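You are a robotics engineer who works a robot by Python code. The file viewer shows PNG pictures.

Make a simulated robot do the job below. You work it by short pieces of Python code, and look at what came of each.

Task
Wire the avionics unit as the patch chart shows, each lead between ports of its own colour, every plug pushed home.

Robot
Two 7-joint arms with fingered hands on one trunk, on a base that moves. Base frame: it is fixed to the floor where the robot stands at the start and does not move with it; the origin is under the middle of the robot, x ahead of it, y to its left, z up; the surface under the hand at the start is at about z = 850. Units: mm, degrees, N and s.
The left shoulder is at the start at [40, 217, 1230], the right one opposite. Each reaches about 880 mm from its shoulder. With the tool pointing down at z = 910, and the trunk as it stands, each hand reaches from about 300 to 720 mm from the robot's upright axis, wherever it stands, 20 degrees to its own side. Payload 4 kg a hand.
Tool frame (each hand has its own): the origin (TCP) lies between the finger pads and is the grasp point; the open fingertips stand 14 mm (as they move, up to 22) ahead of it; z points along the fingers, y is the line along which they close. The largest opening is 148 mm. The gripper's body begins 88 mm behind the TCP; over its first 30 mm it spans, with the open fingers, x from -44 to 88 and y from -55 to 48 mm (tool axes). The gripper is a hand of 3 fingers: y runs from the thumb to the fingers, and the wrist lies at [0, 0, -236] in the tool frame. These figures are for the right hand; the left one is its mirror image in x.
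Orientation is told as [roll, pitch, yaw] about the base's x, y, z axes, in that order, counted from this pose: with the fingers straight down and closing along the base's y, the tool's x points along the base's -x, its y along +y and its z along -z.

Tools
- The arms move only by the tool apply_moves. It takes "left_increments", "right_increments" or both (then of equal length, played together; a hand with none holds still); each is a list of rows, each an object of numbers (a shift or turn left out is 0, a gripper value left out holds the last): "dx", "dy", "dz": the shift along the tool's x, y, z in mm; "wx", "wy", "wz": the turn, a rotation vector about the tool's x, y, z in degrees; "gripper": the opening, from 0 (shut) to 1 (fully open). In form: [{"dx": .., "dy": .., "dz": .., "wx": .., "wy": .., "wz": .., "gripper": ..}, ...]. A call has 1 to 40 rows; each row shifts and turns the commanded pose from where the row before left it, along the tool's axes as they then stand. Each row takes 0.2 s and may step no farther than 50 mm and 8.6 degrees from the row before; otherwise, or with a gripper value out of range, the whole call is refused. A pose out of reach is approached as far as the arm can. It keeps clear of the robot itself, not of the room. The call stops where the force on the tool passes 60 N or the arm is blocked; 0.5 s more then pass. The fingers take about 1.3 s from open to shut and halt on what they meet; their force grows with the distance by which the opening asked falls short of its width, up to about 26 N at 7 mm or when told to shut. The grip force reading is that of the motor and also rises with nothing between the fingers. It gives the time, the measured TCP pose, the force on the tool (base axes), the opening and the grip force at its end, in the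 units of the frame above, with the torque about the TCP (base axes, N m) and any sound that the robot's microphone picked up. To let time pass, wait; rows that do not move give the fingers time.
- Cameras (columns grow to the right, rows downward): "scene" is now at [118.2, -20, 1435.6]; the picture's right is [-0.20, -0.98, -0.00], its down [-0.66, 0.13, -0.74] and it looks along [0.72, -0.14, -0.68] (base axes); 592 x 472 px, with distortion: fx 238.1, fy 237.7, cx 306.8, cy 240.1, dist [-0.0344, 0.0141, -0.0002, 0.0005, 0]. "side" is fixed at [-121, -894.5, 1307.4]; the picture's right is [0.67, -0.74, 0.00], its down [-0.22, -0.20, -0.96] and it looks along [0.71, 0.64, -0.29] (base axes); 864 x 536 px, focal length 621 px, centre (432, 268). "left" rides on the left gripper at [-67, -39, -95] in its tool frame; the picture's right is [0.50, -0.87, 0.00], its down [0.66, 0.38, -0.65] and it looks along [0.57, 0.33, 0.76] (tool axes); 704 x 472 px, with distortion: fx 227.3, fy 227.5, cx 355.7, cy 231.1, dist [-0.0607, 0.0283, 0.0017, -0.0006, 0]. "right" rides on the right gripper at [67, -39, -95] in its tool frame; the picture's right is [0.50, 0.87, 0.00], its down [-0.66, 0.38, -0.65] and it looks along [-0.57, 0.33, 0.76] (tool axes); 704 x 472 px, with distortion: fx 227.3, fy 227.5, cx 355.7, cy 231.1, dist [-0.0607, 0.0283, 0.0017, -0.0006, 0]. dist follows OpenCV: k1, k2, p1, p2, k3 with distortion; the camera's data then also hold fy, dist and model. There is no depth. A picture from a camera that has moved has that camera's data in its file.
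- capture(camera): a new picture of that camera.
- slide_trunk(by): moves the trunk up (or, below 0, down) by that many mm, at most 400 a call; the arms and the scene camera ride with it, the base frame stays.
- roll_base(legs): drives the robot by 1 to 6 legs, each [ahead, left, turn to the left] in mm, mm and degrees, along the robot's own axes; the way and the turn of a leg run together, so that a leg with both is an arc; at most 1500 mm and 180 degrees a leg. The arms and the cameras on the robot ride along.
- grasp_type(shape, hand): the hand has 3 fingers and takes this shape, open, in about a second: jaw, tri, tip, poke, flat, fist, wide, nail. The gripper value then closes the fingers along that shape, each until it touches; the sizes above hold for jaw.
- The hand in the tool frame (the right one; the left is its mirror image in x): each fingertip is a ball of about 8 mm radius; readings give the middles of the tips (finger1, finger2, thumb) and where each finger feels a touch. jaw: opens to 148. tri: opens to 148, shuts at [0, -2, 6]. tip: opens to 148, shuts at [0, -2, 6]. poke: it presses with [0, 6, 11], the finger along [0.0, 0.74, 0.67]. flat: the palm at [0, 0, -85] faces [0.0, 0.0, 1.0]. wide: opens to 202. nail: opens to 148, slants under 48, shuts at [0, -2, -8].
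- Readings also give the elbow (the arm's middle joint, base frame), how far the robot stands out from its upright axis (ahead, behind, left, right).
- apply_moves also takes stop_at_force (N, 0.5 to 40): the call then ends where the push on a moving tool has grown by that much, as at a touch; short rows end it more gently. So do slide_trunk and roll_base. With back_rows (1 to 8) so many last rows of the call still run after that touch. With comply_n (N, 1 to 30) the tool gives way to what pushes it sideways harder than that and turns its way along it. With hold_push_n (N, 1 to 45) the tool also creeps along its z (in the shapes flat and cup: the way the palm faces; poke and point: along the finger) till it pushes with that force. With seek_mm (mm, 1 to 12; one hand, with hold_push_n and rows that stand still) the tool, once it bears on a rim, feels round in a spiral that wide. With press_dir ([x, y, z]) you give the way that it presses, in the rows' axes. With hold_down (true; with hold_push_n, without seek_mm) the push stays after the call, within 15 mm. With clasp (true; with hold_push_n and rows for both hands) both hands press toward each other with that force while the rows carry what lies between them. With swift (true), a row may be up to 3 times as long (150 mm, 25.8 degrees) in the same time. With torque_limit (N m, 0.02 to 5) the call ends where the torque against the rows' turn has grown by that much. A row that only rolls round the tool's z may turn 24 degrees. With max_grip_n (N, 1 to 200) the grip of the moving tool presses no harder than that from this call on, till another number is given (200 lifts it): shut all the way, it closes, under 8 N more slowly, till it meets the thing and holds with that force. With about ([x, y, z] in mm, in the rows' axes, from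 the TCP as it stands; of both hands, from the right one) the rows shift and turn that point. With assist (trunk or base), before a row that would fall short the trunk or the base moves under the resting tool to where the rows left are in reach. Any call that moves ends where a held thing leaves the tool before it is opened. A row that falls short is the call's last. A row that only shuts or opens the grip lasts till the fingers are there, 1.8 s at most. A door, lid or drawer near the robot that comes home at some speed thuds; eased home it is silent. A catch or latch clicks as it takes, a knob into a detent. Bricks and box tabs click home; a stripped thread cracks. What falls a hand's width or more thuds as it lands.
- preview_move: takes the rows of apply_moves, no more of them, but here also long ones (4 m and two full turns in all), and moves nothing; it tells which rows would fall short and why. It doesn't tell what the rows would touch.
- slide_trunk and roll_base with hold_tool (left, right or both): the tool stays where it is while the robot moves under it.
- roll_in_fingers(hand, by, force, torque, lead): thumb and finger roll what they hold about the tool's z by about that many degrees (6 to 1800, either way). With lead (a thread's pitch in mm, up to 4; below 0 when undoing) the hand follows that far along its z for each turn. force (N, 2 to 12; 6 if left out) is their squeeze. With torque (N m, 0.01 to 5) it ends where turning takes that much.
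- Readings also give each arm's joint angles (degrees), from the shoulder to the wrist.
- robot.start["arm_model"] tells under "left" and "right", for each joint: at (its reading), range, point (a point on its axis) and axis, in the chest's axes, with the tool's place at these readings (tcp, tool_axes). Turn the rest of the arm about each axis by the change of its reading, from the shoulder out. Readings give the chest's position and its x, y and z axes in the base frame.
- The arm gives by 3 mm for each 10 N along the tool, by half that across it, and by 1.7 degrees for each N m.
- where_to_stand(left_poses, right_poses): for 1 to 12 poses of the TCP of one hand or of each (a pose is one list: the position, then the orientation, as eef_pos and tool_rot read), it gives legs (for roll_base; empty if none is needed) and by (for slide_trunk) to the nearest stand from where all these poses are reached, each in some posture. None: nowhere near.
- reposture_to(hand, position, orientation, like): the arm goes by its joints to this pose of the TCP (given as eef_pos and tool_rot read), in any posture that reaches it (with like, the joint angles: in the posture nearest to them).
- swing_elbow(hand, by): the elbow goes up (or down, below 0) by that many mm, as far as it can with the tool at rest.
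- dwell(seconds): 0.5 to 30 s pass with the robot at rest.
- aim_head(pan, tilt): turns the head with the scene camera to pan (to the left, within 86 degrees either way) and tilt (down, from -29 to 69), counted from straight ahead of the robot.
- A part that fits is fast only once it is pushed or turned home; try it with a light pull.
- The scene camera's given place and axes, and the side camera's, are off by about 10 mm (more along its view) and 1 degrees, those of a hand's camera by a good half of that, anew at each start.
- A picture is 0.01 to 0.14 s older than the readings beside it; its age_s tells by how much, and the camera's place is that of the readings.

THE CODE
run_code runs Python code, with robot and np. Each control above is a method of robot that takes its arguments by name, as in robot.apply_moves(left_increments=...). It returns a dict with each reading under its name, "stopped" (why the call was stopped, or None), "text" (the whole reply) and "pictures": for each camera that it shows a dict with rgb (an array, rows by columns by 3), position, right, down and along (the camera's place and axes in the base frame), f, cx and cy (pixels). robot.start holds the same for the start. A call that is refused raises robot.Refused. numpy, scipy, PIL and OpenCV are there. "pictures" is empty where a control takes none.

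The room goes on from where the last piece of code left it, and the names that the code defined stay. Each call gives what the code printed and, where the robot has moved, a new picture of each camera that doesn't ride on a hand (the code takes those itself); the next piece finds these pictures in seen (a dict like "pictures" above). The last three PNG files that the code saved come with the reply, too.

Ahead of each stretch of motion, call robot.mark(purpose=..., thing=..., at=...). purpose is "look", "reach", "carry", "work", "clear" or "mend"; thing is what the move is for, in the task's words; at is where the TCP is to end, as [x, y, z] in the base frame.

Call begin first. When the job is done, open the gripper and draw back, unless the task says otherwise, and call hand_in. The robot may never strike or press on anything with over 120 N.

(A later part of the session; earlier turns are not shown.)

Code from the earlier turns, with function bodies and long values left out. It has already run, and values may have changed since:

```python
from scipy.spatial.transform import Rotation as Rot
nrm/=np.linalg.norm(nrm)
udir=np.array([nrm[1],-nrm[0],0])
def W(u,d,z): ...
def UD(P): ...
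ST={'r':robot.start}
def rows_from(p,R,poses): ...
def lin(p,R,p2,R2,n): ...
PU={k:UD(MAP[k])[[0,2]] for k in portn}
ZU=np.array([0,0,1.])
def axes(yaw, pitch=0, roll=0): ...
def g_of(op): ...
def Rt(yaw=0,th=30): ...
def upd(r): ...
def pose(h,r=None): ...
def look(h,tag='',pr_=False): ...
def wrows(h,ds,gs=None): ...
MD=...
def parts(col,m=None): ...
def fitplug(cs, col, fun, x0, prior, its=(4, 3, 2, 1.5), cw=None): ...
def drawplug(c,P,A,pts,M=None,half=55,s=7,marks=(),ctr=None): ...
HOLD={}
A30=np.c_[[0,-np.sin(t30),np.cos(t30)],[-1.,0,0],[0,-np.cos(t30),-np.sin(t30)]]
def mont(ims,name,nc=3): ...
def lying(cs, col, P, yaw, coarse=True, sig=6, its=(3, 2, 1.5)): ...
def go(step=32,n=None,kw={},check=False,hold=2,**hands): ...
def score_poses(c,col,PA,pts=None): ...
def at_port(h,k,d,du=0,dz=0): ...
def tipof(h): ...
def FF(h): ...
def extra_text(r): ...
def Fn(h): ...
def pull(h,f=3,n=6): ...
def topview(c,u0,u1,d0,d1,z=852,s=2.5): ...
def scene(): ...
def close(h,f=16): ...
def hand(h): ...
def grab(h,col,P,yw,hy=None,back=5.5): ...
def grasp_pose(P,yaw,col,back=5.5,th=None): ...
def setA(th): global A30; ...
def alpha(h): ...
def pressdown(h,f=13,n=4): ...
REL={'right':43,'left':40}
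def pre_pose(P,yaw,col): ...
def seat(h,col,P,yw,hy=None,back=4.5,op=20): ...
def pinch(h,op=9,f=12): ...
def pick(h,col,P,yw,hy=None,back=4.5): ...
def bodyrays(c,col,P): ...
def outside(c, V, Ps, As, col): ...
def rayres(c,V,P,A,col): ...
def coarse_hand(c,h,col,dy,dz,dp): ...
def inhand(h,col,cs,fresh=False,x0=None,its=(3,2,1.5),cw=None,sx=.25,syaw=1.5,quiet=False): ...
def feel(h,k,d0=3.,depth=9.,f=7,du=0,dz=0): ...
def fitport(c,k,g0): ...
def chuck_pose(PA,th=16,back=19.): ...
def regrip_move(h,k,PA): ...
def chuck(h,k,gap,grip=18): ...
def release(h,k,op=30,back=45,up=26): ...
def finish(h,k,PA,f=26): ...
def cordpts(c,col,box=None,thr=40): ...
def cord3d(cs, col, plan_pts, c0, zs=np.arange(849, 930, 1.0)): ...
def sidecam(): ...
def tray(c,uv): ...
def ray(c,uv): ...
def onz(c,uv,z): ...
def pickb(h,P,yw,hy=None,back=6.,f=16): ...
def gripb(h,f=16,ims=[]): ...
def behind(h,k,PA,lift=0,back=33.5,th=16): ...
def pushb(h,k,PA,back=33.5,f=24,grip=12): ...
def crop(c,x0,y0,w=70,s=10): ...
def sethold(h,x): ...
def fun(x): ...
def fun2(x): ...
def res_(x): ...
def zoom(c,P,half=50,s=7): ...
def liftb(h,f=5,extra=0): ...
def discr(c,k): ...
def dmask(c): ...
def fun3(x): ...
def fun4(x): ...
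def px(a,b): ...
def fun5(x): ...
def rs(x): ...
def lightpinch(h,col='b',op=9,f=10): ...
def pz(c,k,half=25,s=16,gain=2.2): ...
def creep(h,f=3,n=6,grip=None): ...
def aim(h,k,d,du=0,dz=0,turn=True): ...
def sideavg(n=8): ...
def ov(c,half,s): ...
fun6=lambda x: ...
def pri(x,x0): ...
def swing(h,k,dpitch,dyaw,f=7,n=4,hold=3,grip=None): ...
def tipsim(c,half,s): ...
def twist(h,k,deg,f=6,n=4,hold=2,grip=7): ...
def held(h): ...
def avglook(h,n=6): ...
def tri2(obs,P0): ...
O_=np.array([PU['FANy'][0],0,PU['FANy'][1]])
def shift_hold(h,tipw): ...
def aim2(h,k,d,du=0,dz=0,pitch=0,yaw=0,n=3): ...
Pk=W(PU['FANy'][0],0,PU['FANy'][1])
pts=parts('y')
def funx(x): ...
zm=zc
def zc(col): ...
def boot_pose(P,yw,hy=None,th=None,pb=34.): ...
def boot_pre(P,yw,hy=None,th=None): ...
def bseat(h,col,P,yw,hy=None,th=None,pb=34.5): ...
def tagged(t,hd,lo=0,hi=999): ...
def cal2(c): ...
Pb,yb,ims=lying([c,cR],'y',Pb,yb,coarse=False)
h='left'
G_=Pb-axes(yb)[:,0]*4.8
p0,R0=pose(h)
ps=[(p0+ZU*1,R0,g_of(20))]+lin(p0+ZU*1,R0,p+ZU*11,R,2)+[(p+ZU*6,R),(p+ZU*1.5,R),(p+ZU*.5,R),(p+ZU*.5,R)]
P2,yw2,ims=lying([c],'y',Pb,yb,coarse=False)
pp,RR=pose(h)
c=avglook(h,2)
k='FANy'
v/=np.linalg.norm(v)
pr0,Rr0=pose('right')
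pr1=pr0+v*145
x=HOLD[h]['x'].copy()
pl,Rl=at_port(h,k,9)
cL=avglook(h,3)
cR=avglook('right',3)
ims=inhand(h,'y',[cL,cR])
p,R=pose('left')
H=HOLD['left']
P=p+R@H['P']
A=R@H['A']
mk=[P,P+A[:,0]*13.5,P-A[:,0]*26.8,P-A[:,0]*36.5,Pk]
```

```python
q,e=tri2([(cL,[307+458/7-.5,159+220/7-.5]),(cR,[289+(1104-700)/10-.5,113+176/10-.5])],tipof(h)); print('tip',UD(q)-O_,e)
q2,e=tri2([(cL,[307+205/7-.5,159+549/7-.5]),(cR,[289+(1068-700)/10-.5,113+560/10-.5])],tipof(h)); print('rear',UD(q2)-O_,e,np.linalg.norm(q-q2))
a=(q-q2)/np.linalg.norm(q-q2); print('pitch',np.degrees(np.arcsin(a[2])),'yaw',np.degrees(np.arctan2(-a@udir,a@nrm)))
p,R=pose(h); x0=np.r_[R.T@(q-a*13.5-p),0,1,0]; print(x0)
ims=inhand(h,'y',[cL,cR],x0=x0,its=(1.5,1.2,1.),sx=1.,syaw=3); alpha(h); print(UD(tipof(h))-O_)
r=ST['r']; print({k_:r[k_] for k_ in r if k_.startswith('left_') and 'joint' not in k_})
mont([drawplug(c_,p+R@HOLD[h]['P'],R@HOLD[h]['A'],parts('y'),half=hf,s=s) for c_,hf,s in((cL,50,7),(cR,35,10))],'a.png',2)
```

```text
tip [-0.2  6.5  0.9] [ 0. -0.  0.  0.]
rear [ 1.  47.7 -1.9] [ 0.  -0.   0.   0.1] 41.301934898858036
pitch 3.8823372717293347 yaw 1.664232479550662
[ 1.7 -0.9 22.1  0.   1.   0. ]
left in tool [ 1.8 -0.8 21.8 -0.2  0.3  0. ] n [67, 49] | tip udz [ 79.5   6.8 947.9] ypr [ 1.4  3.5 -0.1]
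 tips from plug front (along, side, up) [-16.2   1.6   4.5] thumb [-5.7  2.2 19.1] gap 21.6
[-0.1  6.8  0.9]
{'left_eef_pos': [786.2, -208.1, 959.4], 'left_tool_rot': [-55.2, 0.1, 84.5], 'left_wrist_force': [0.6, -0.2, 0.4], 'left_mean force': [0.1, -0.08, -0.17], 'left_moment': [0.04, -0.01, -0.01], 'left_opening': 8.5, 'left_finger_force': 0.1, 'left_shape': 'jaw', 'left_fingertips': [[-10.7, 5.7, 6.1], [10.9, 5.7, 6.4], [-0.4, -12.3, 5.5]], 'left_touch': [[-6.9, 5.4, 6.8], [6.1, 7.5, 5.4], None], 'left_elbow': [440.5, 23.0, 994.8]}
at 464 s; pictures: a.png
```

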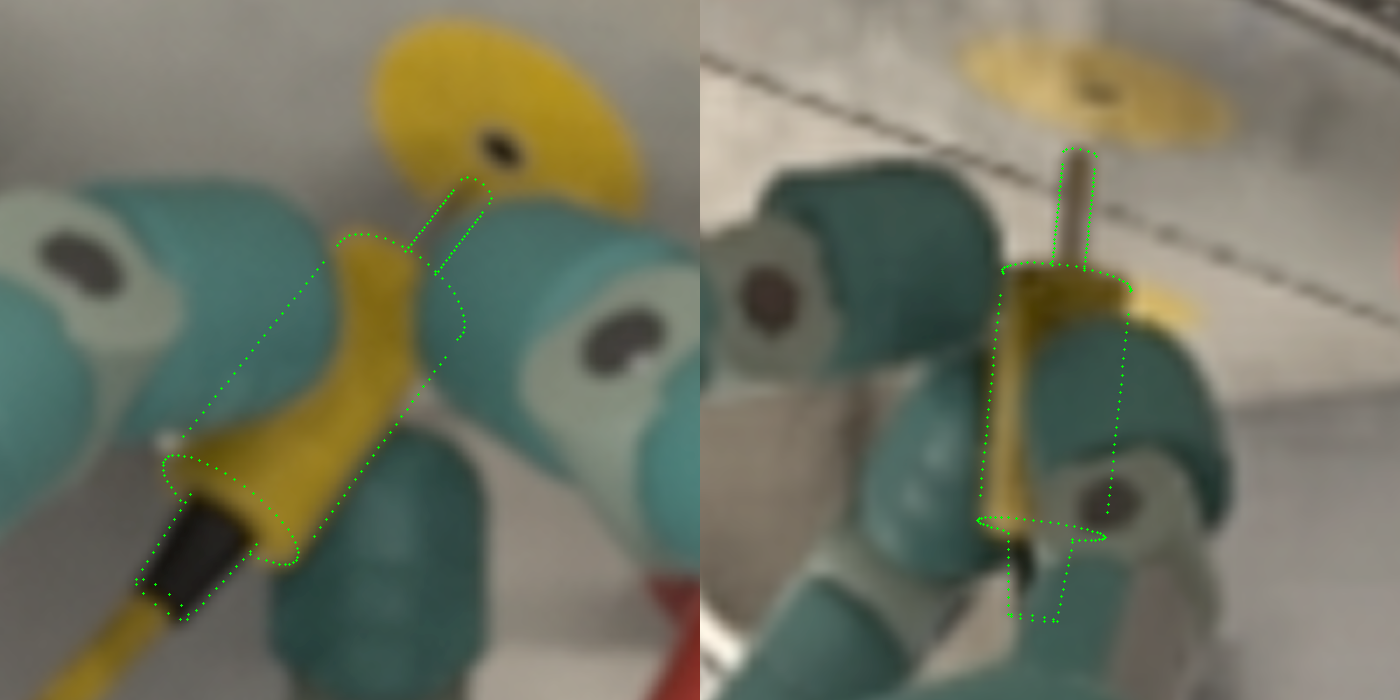

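```python
def aim2(h,k,d,du=0,dz=0,pitch=0,yaw=0,n=3,op=None,grip=None):
    H=HOLD[h]; p,R=pose(h); R1=axes(yaw,pitch)@H['A'].T; p1=W(PU[k][0]+du,d,PU[k][1]+dz)-R1@(H['P']+H['A'][:,0]*MD[H['col']]['pl'])
    ps=lin(p,R,p1,R1,n)+[(p1,R1)]*2; kw=dict(max_grip_n=grip) if grip else {}
    if op is not None: ps[0]=ps[0]+(g_of(op),)
    r=upd(robot.apply_moves(**{h+'_increments':rows_from(p,R,ps)},**kw)); hand(h)
def stereo(h,k,n=3,its=(2,1.5,1.),sz=(40,28)):
    o='right' if h=='left' else 'left'; c1=avglook(h,n); c2=avglook(o,n); col=HOLD[h]['col']
    inhand(h,col,[c1,c2],x0=HOLD[h]['x'],its=its,sx=3.,syaw=3); alpha(h); O_=np.array([PU[k][0],0,PU[k][1]]); print('tip-port',UD(tipof(h))-O_,'F',Fn(h))
    p,R=pose(h); P=p+R@HOLD[h]['P']; A=R@HOLD[h]['A']; Pk=W(PU[k][0],0,PU[k][1])
    ims=[drawplug(c_,P,A,parts(col),half=hf,s=s) for c_,hf,s in((c1,50,7),(c2,35,10))]
    ims+=[zm(c_,Pk-nrm*3,hf,700//(2*hf),gain=2,marks=[Pk,tipof(h)]) for c_,hf in((c1,17),(c2,12))]
    mont(ims,'a.png',2); return c1,c2
aim2(h,k,2.2,pitch=0,op=5,grip=4.5)
cL,cR=stereo(h,k)
```

```text
tips [[-10.9, 5.0, 6.1], [12.0, 4.8, 6.3], [-0.4, -9.0, 4.0]] touch [[-6.8, 5.2, 7.1], [6.6, 5.9, 6.5], [0.4, -3.1, 8.3]] gf 4.3 F [-0.2, 0.3, 0.0] 
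left in tool [ 1.8 -2.  22.1  2.2  3.3  0. ] n [60, 74] | tip udz [ 78.8   2.2 948.1] ypr [2.2 3.1 0. ]
 tips from plug front (along, side, up) [-16.4   1.9   5.3] thumb [-8.9  2.6 17.2] gap 22.9
tip-port [-0.8  2.2  1. ] F [-0.3  0.2  0. ]
origin 355 173 scale 20
origin 318 115 scale 29
at 466 s; pictures: scene, side, a.png
```

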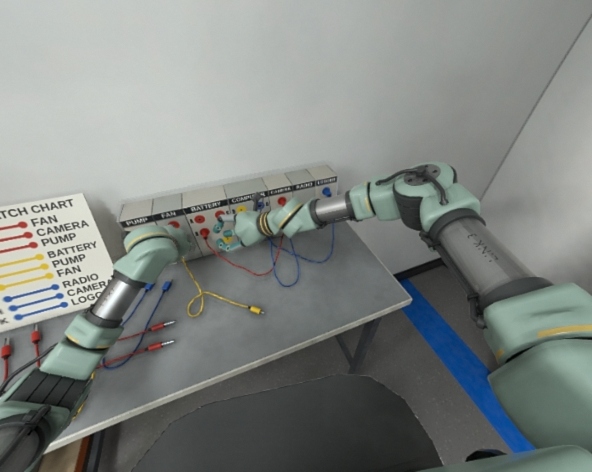

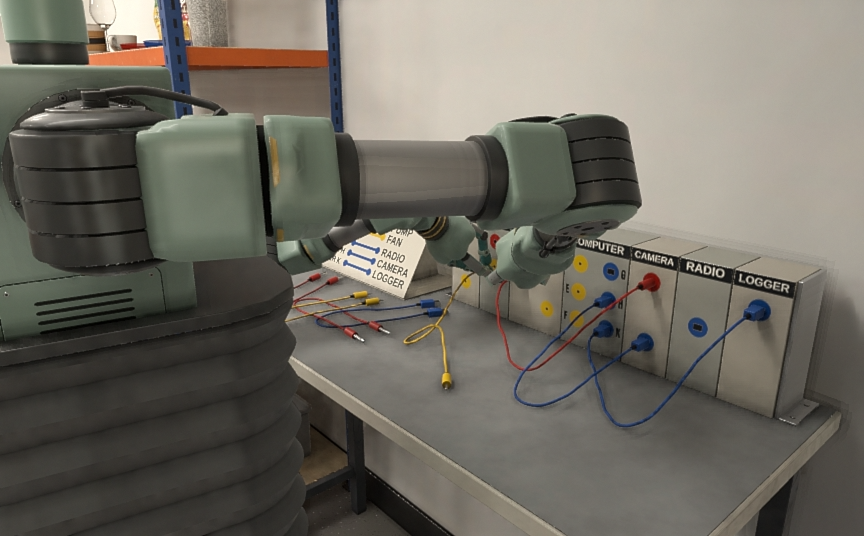

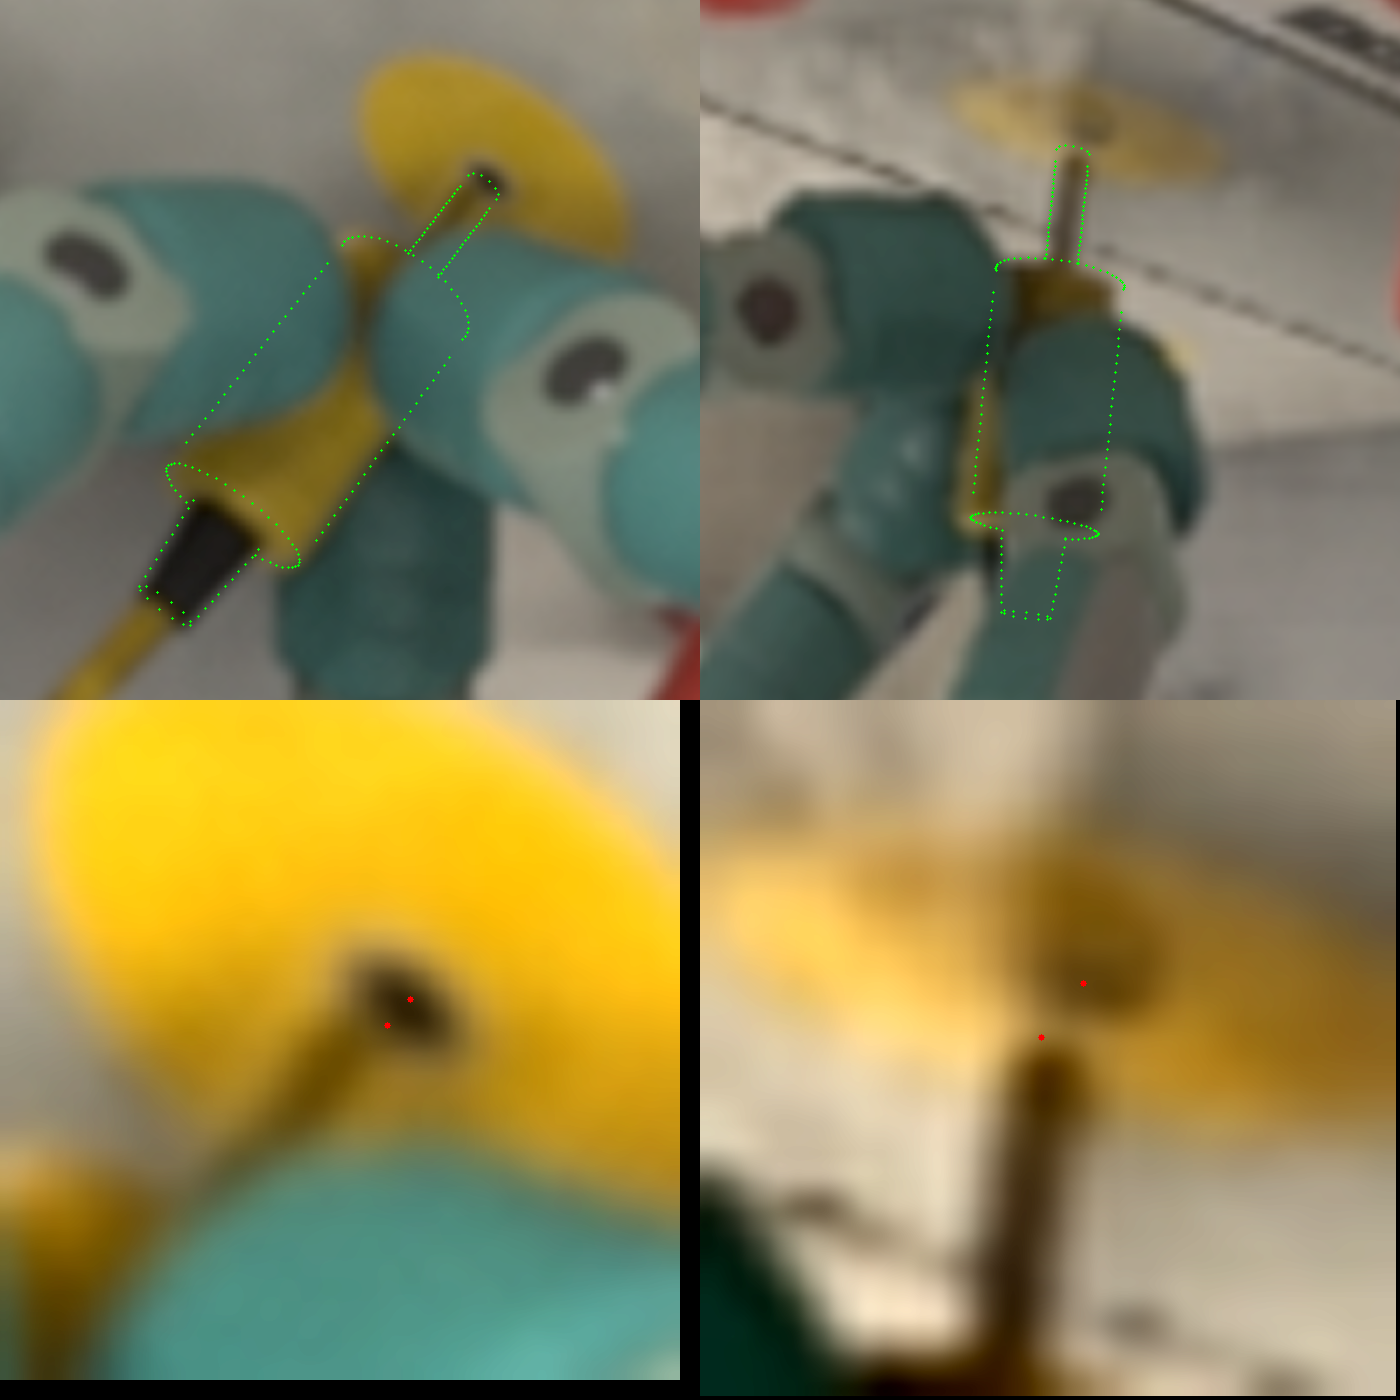

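```python
robot.mark(purpose='work',thing='yellow plug into FAN yellow port',at=list(pose(h)[0]+nrm*7))
x=HOLD[h]['x'].copy()
def setpitch(h,dp,dy=0):
    t=tipof(h); x=HOLD[h]['x'].copy(); x[4]+=dp; x[3]+=dy; sethold(h,x); shift_hold(h,t)
setpitch(h,-2.3,-1.4)
def MF(h):
    F=np.array(ST['r'].get(h+'_mean force',ST['r'][h+'_wrist_force'])); return np.array([F@udir,-F@nrm,F[2]])
print(MF(h))
r=upd(robot.apply_moves(left_increments=wrows(h,[udir*.65-ZU*.95,nrm*1.2,nrm*1.3,nrm*1.3,0*ZU,0*ZU,0*ZU,0*ZU]))); hand(h); print('mean',MF(h))
cL,cR=stereo(h,k)
```

```text
[-0.4  0.3 -0.1]
 tips [[-10.9, 5.0, 6.1], [12.0, 4.8, 6.3], [-0.4, -9.0, 4.0]] touch [[-5.6, 5.1, 6.5], [8.0, 5.5, 6.1], [-0.3, -2.7, 9.6]] gf 4.8 F [-0.3, -0.9, 0.5] 
mean [-0.   0.2 -0.2]
left in tool [ 1.4 -1.9 21.6  0.5 -0.2 -0. ] n [77, 53] | tip udz [ 80.2  -0.8 946.7] ypr [ 0.5 -0.4 -0. ]
 tips from plug front (along, side, up) [-16.3   1.    4. ] thumb [-9.5  1.9 16.4] gap 22.9
tip-port [ 0.6 -0.8 -0.4] F [0.9 0.2 0.5]
origin 352 175 scale 20
origin 318 115 scale 29
at 468 s; pictures: scene, side, a.png
```

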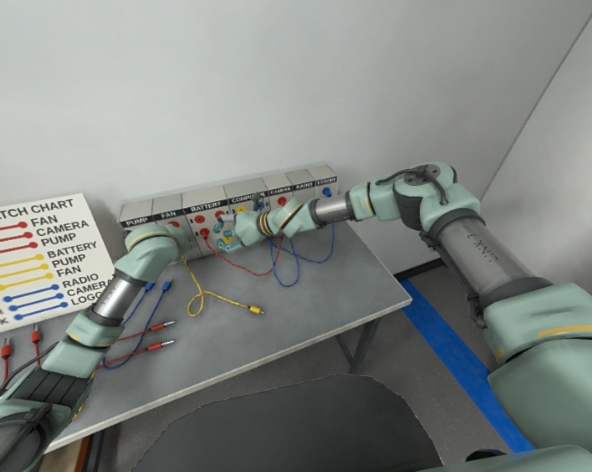

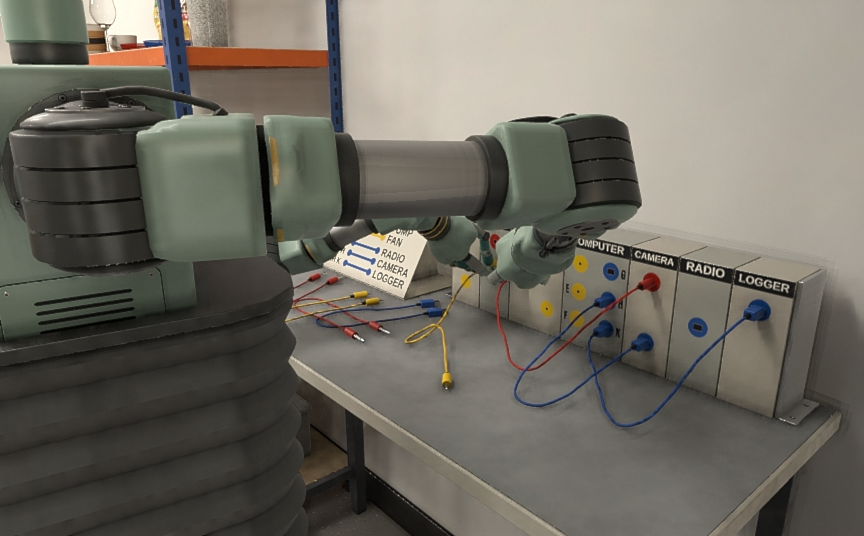

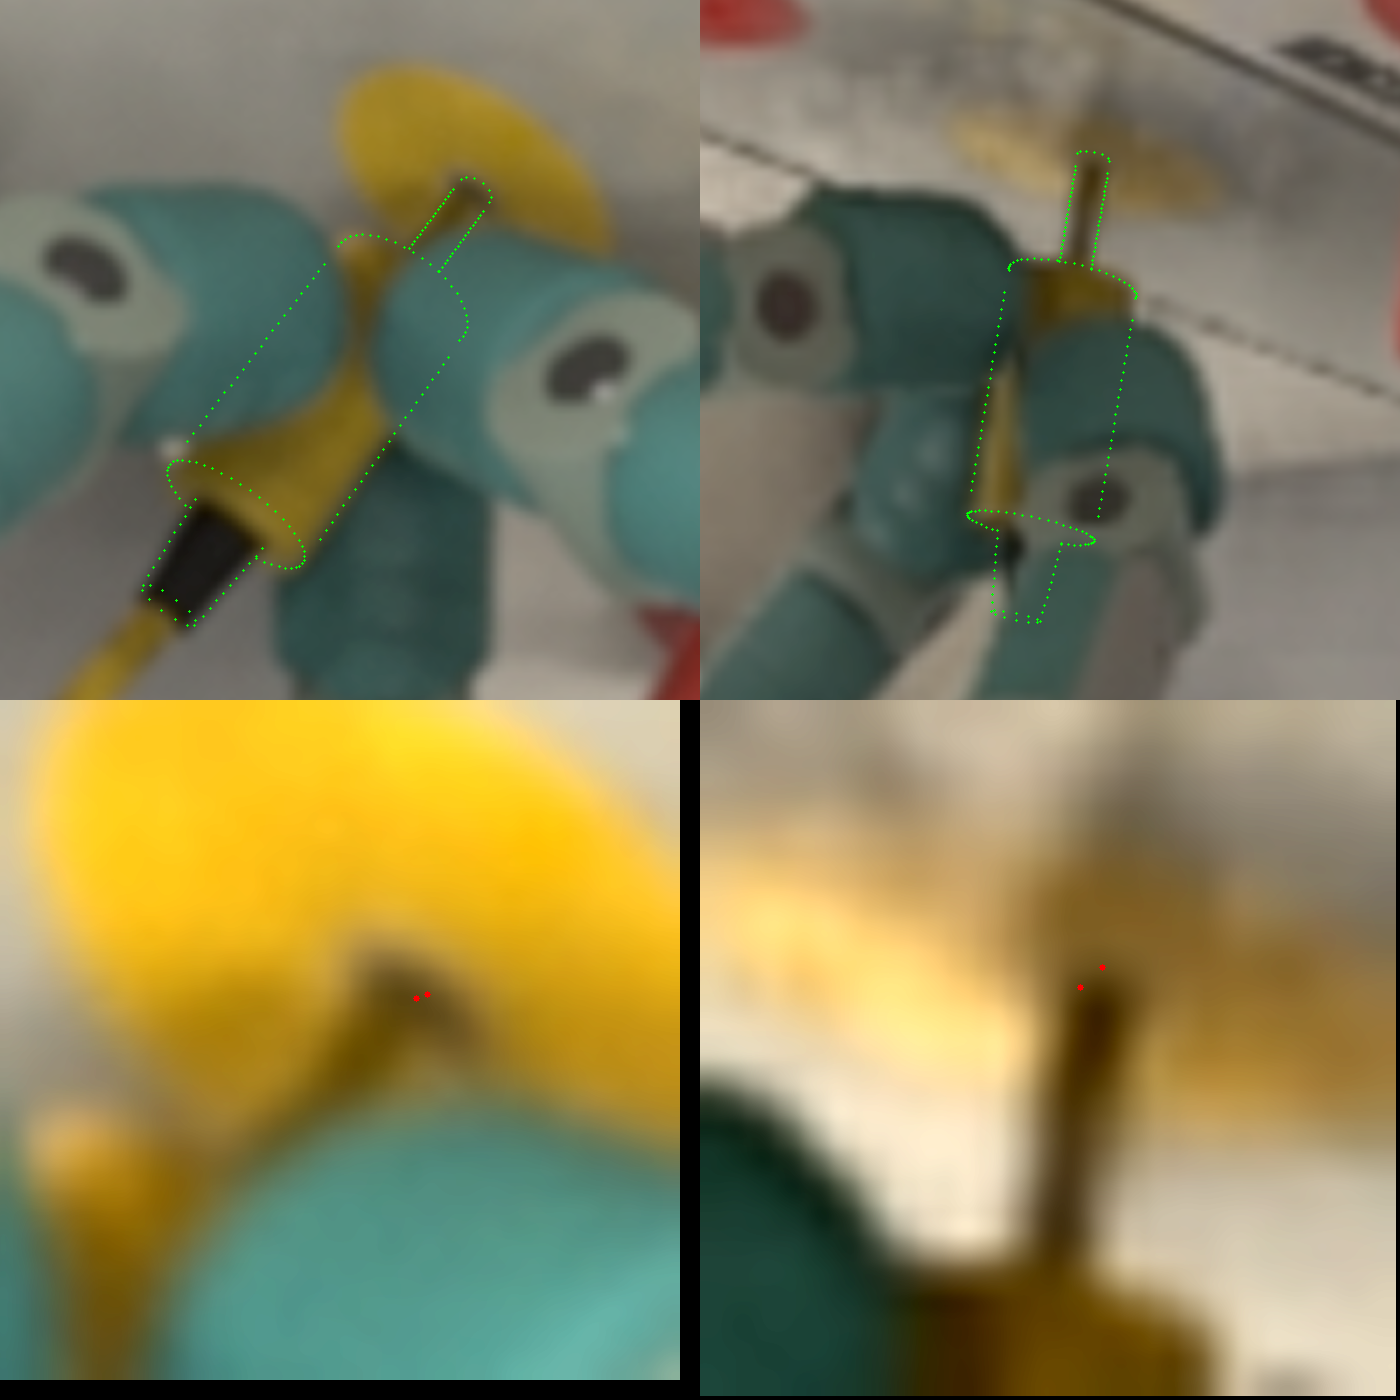

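```python
r=upd(robot.apply_moves(left_increments=wrows(h,[-udir*.2+ZU*.35+nrm*.7,nrm*1.3,0*ZU,0*ZU,0*ZU]))); hand(h); print('mean',MF(h))
cL,cR=stereo(h,k)
```

```text
tips [[-10.9, 5.0, 6.1], [12.0, 4.8, 6.3], [0.0, -8.9, 4.5]] touch [[-7.5, 4.2, 6.9], [7.5, 5.9, 6.7], [-0.7, -3.6, 9.2]] gf 4.4 F [-2.0, 0.1, 0.3] 
mean [ 0.2  1.2 -0.2]
left in tool [ 1.1 -1.6 21.9  2.   0.5  0. ] n [72, 55] | tip udz [ 79.5  -2.6 947. ] ypr [1.9 0.3 0. ]
 tips from plug front (along, side, up) [-16.4   1.1   4.7] thumb [-9.1  1.4 16.5] gap 22.9
tip-port [-0.1 -2.6 -0.1] F [0.1 2.  0.3]
origin 350 177 scale 20
origin 318 115 scale 29
at 469 s; pictures: scene, side, a.png
```

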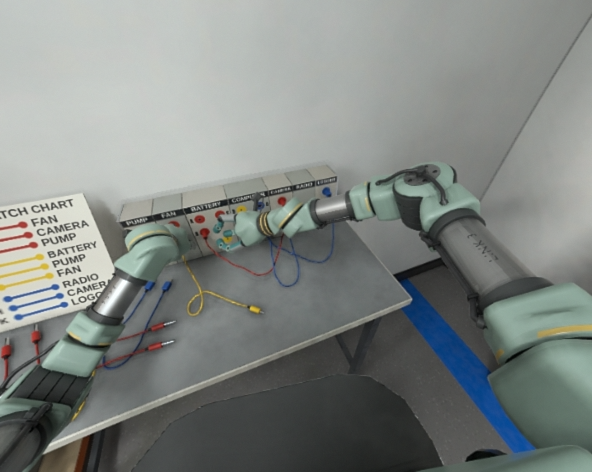

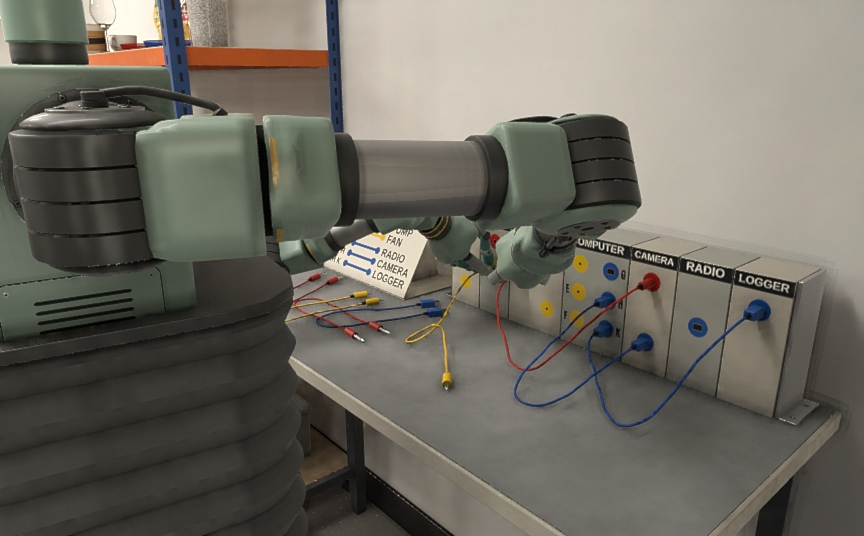

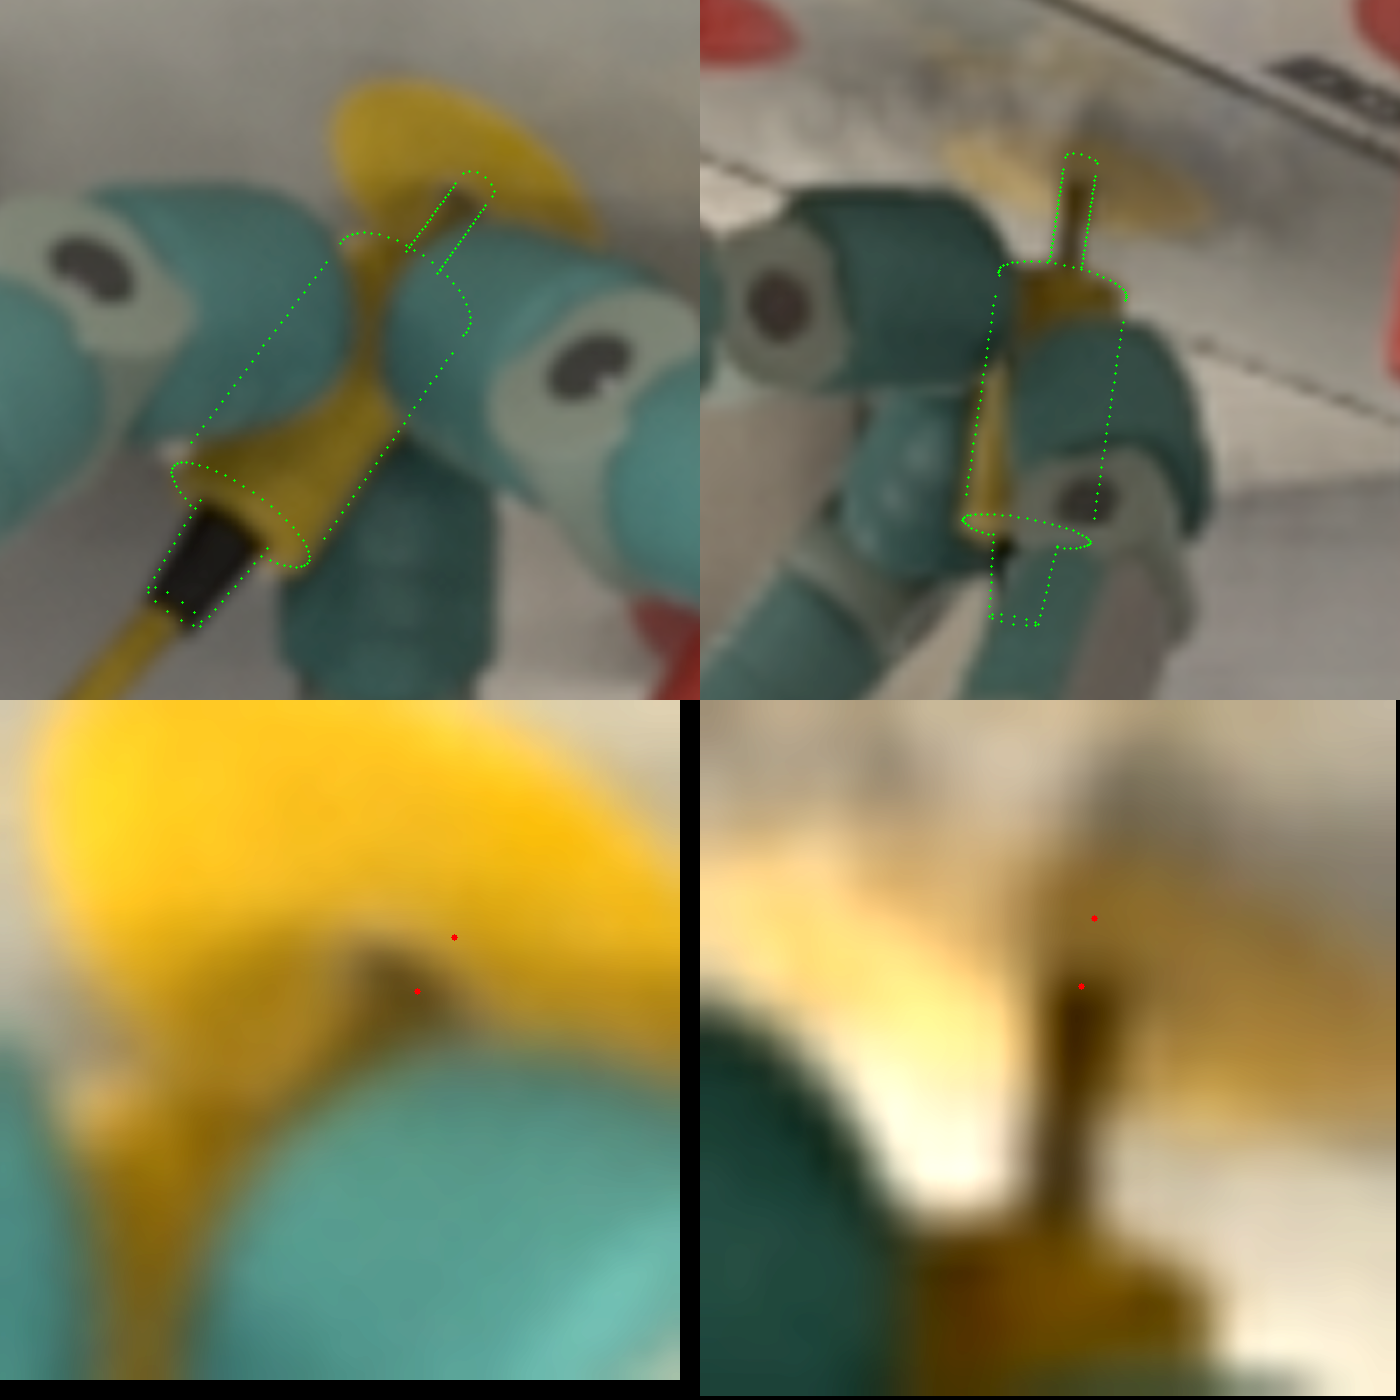

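```python
def flatten(h,th1=14,fwd=1.3,dz=0.,n=4,m=np.array([0.5,5,6.2])):
    p0,R0=pose(h); M0=p0+R0@m; th0=np.degrees(np.arcsin(-R0[2,2])); ps=[]
    H=HOLD[h]; Pw=p0+R0@H['P']; Aw=R0@H['A']
    sg=1 if (R0@Rot.from_euler('x',1,degrees=True).as_matrix())[2,2]>R0[2,2] else -1
    for i in range(1,n+1):
        Ri=R0@Rot.from_euler('x',sg*(th0-th1)*i/n,degrees=True).as_matrix(); ps.append((M0+(nrm*fwd+ZU*dz)*i/n-Ri@m,Ri))
    r=upd(robot.apply_moves(**{h+'_increments':rows_from(p0,R0,ps+[ps[-1]]*3)})); hand(h); print('mean',MF(h),extra_text(r))
    p,R=ps[-1]; REL[h]=th1; setA(th1); A=R.T@Aw; e=Rot.from_matrix(A30.T@A).as_euler('ZYX',degrees=True)*[1,-1,1]
    sethold(h,np.r_[R.T@(Pw-p),e])
flatten(h)
cL,cR=stereo(h,k,its=(3,2,1.5))
```

```text
STOPPED: stopped in row 5 (left hand): the held thing left the tool; the commanded pose is now the measured one
 tips [[-10.1, 4.7, 6.4], [10.6, 4.1, 6.9], [-0.6, -9.8, 6.1]] touch [[-6.0, 7.8, 14.0], [5.8, 8.5, 13.3], None] gf 0.0 F [-0.5, -0.2, 1.4] 
mean [0.3 0.5 1.4] ['stopped in row 5 (left hand): the held thing left the tool; the commanded pose is now the measured one']
left in tool [ 0.5  6.1 22.6  1.7  3.1  0. ] n [39, 40] | tip udz [ 77.8  -1.4 942.8] ypr [ 2.  -6.4  0.2]
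 tips from plug front (along, side, up) [-14.7   0.7   6.3] thumb [-11.1   1.5  20. ] gap 20.7
tip-port [-1.8 -1.4 -4.3] F [0.3 0.5 1.4]
origin 342 181 scale 20
origin 318 114 scale 29
at 470 s; pictures: scene, side, a.png
```

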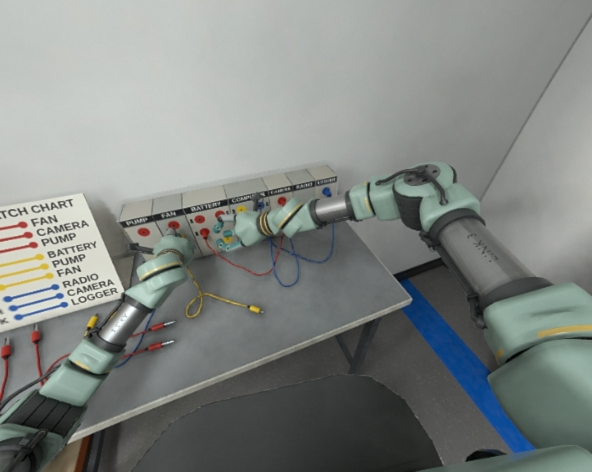

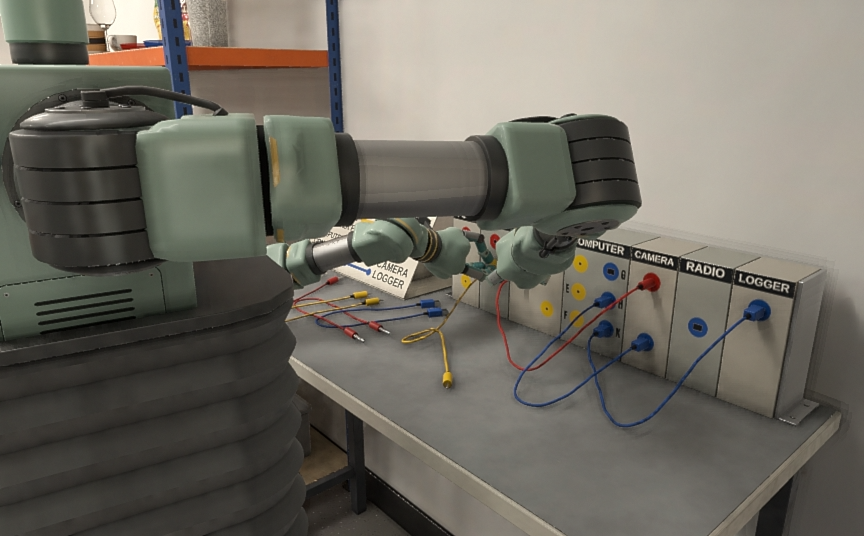

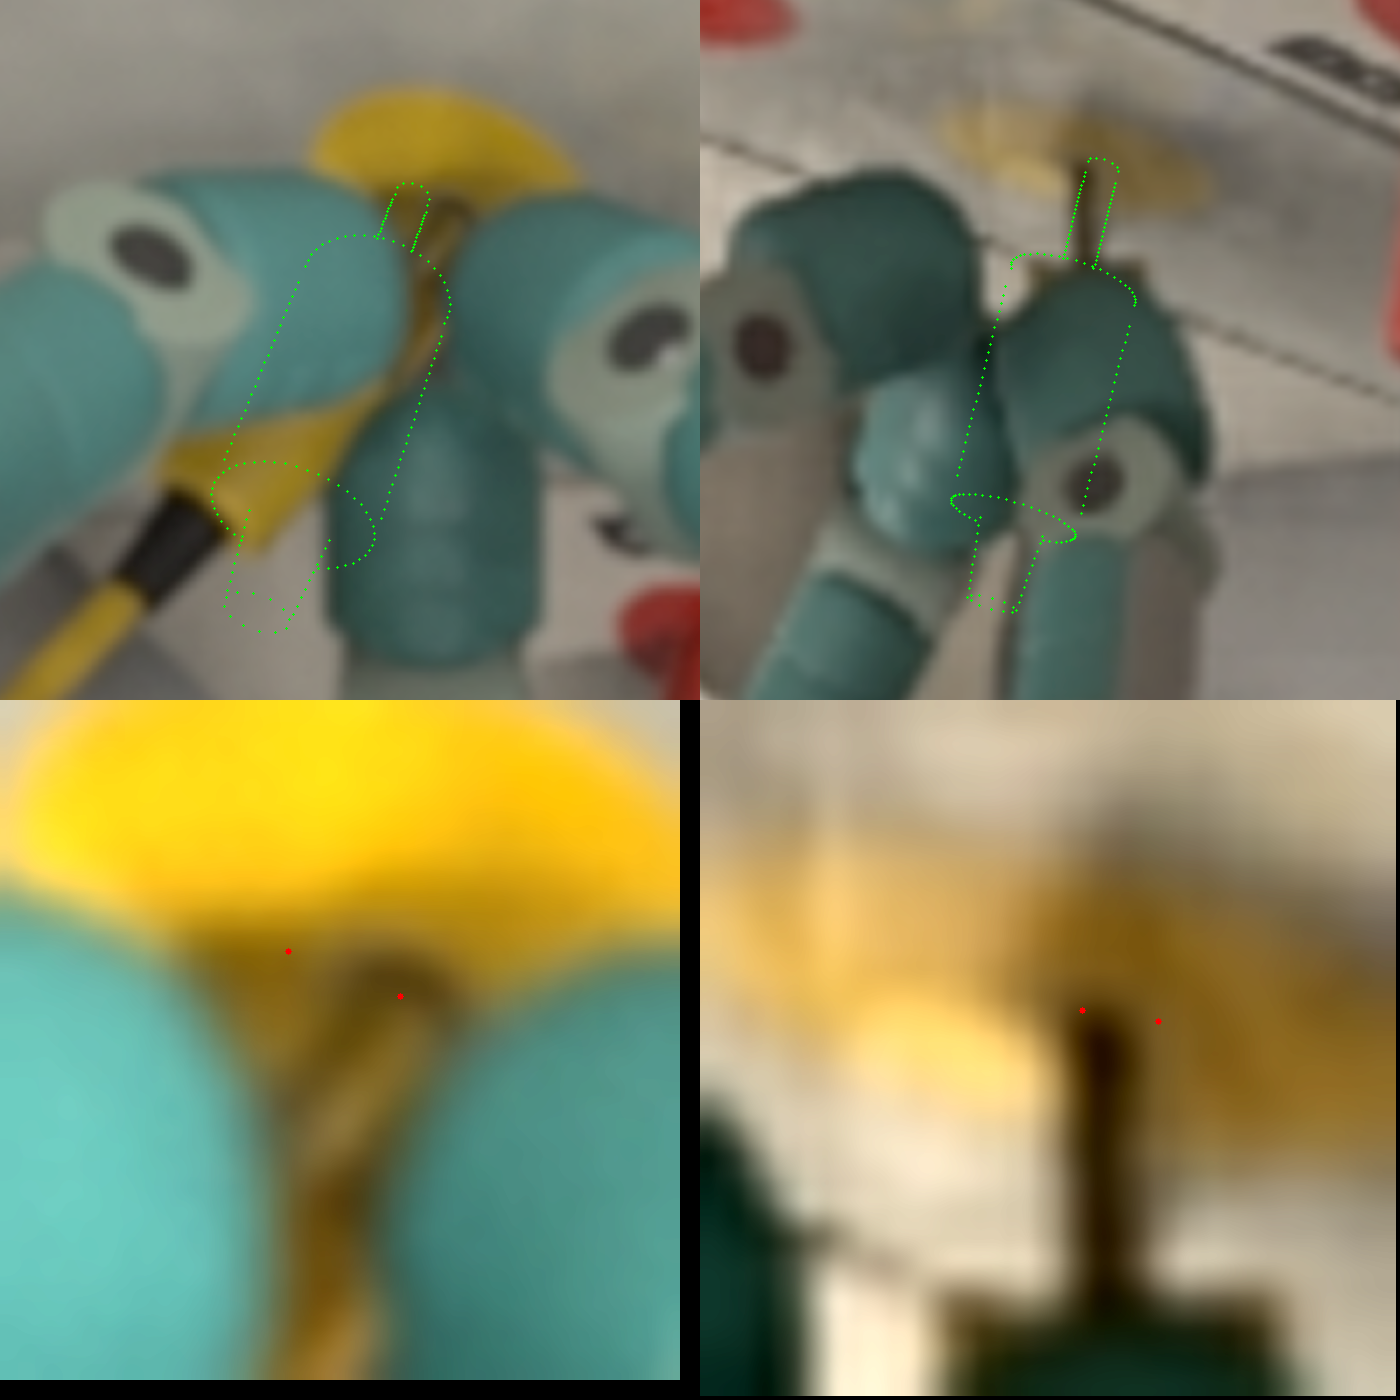

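```python
G=[np.array([g_,yw,pi,0,0]) for g_ in np.arange(10,14,.5) for pi in np.arange(6,22,1) for yw in (-4,-2,0,2,4)]
PAs=[funx(x)[:2] for x in G]; s_=score_poses(cL,'y',PAs,pts); x0=G[int(np.argmax(s_))]; print(x0)
x,M,f=fitplug([cL,cR],'y',funx,x0,lambda x:np.r_[(x[0]-x0[0])/2,x[1]/3,(x[2]-x0[2])/4,x[3:]/.3],(2,1.5,1)); print(x,[len(m['idx']) for m in M])
Pq,Aq,_=funx(x); p,R=pose(h); r=ST['r']
print([Aq.T@(p+R@q-Pq) for q in np.array(r['left_fingertips'])],[Aq.T@(p+R@np.array(q)-Pq) for q in r['left_touch'] if q is not None]); print(r['left_opening'],np.degrees(np.arcsin(-R[2,2])))
mont([drawplug(c,*funx(x),None,half=hf,s=s) for c,hf,s in zip([cL,cR],(50,35),(7,10))],'a.png',2)
cs=sideavg(); mont([zm(cs,Pq,28,14,gain=1.6),zm(cR,Pq-Aq[:,0]*25,56,7,gain=1.6)],'b.png',2)
```

```text
[12.  2. 21.  0.  0.]
[11.4  2.9 22.2  0.1  0.1] [68, 60]
[array([-10.6,  13.3,  14.2]), array([-10.7,  -7.4,  14.6]), array([-0.9,  3.6, 24.7])] [array([-7.7,  8.9,  6.6]), array([-9.2, -2.8,  6.9])]
4.2 23.517990126226547
origin 462 241 scale 14
origin 280 102 scale 7
at 470 s; pictures: a.png, b.png
```

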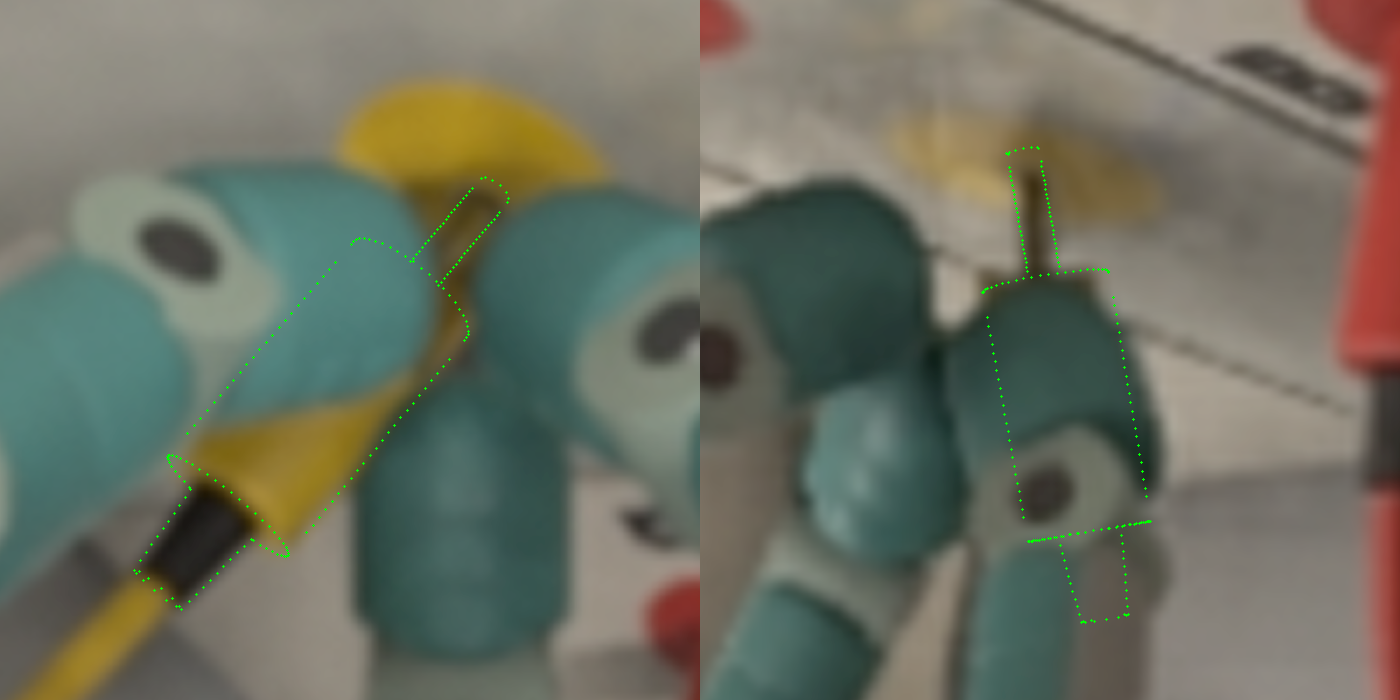

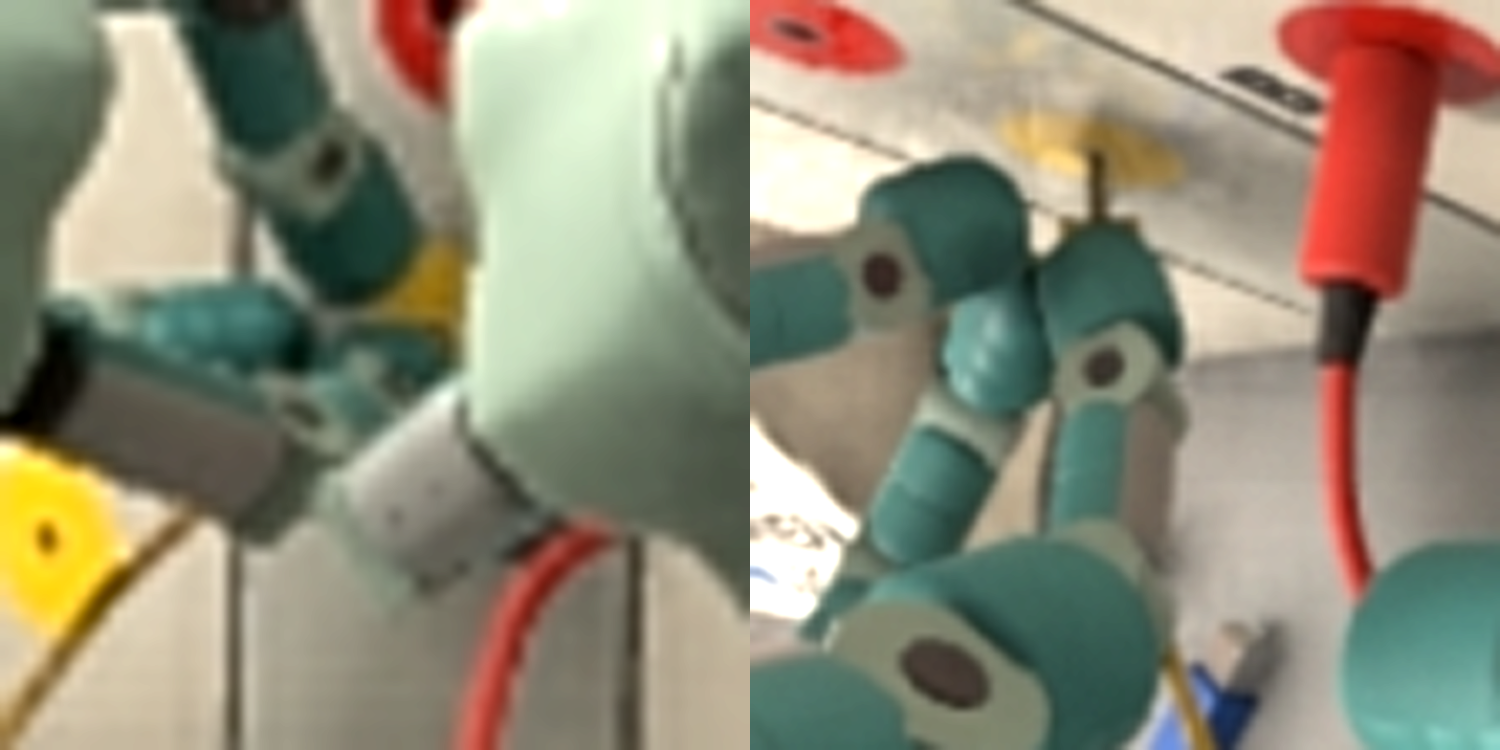

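```python
robot.mark(purpose='mend',thing='yellow plug, back to the bench for a firmer grip',at=list(W(80,55,890)))
p0,R0=pose(h)
ps=[(p0-ZU*.5,R0,0.),(p0-ZU*1.5-nrm*2,R0),(p0-ZU*5-nrm*8,R0),(p0-ZU*18-nrm*15,Rt(2,27)),(p0-ZU*36-nrm*22,Rt(4,32)),(p0-ZU*52-nrm*26,Rt(5,36)),(p0-ZU*60-nrm*28,Rt(5,38))]
ps+=[ps[-1]]*2
r=upd(robot.apply_moves(left_increments=rows_from(p0,R0,ps),max_grip_n=2)); hand(h); print(UD(pose(h)[0]),extra_text(r))
c=look(h,'x'); cR=look('right','x'); mont([c['rgb'],cR['rgb']],'a.png',2)
```

```text
tips [[-8.1, 4.2, 6.3], [7.7, 4.4, 6.1], [0.2, -6.6, 5.0]] touch None gf 1.3 F [0.4, -0.4, 0.7] 
[ 81.3  57.1 897.4] []
at 472 s; pictures: scene, side, a.png
```

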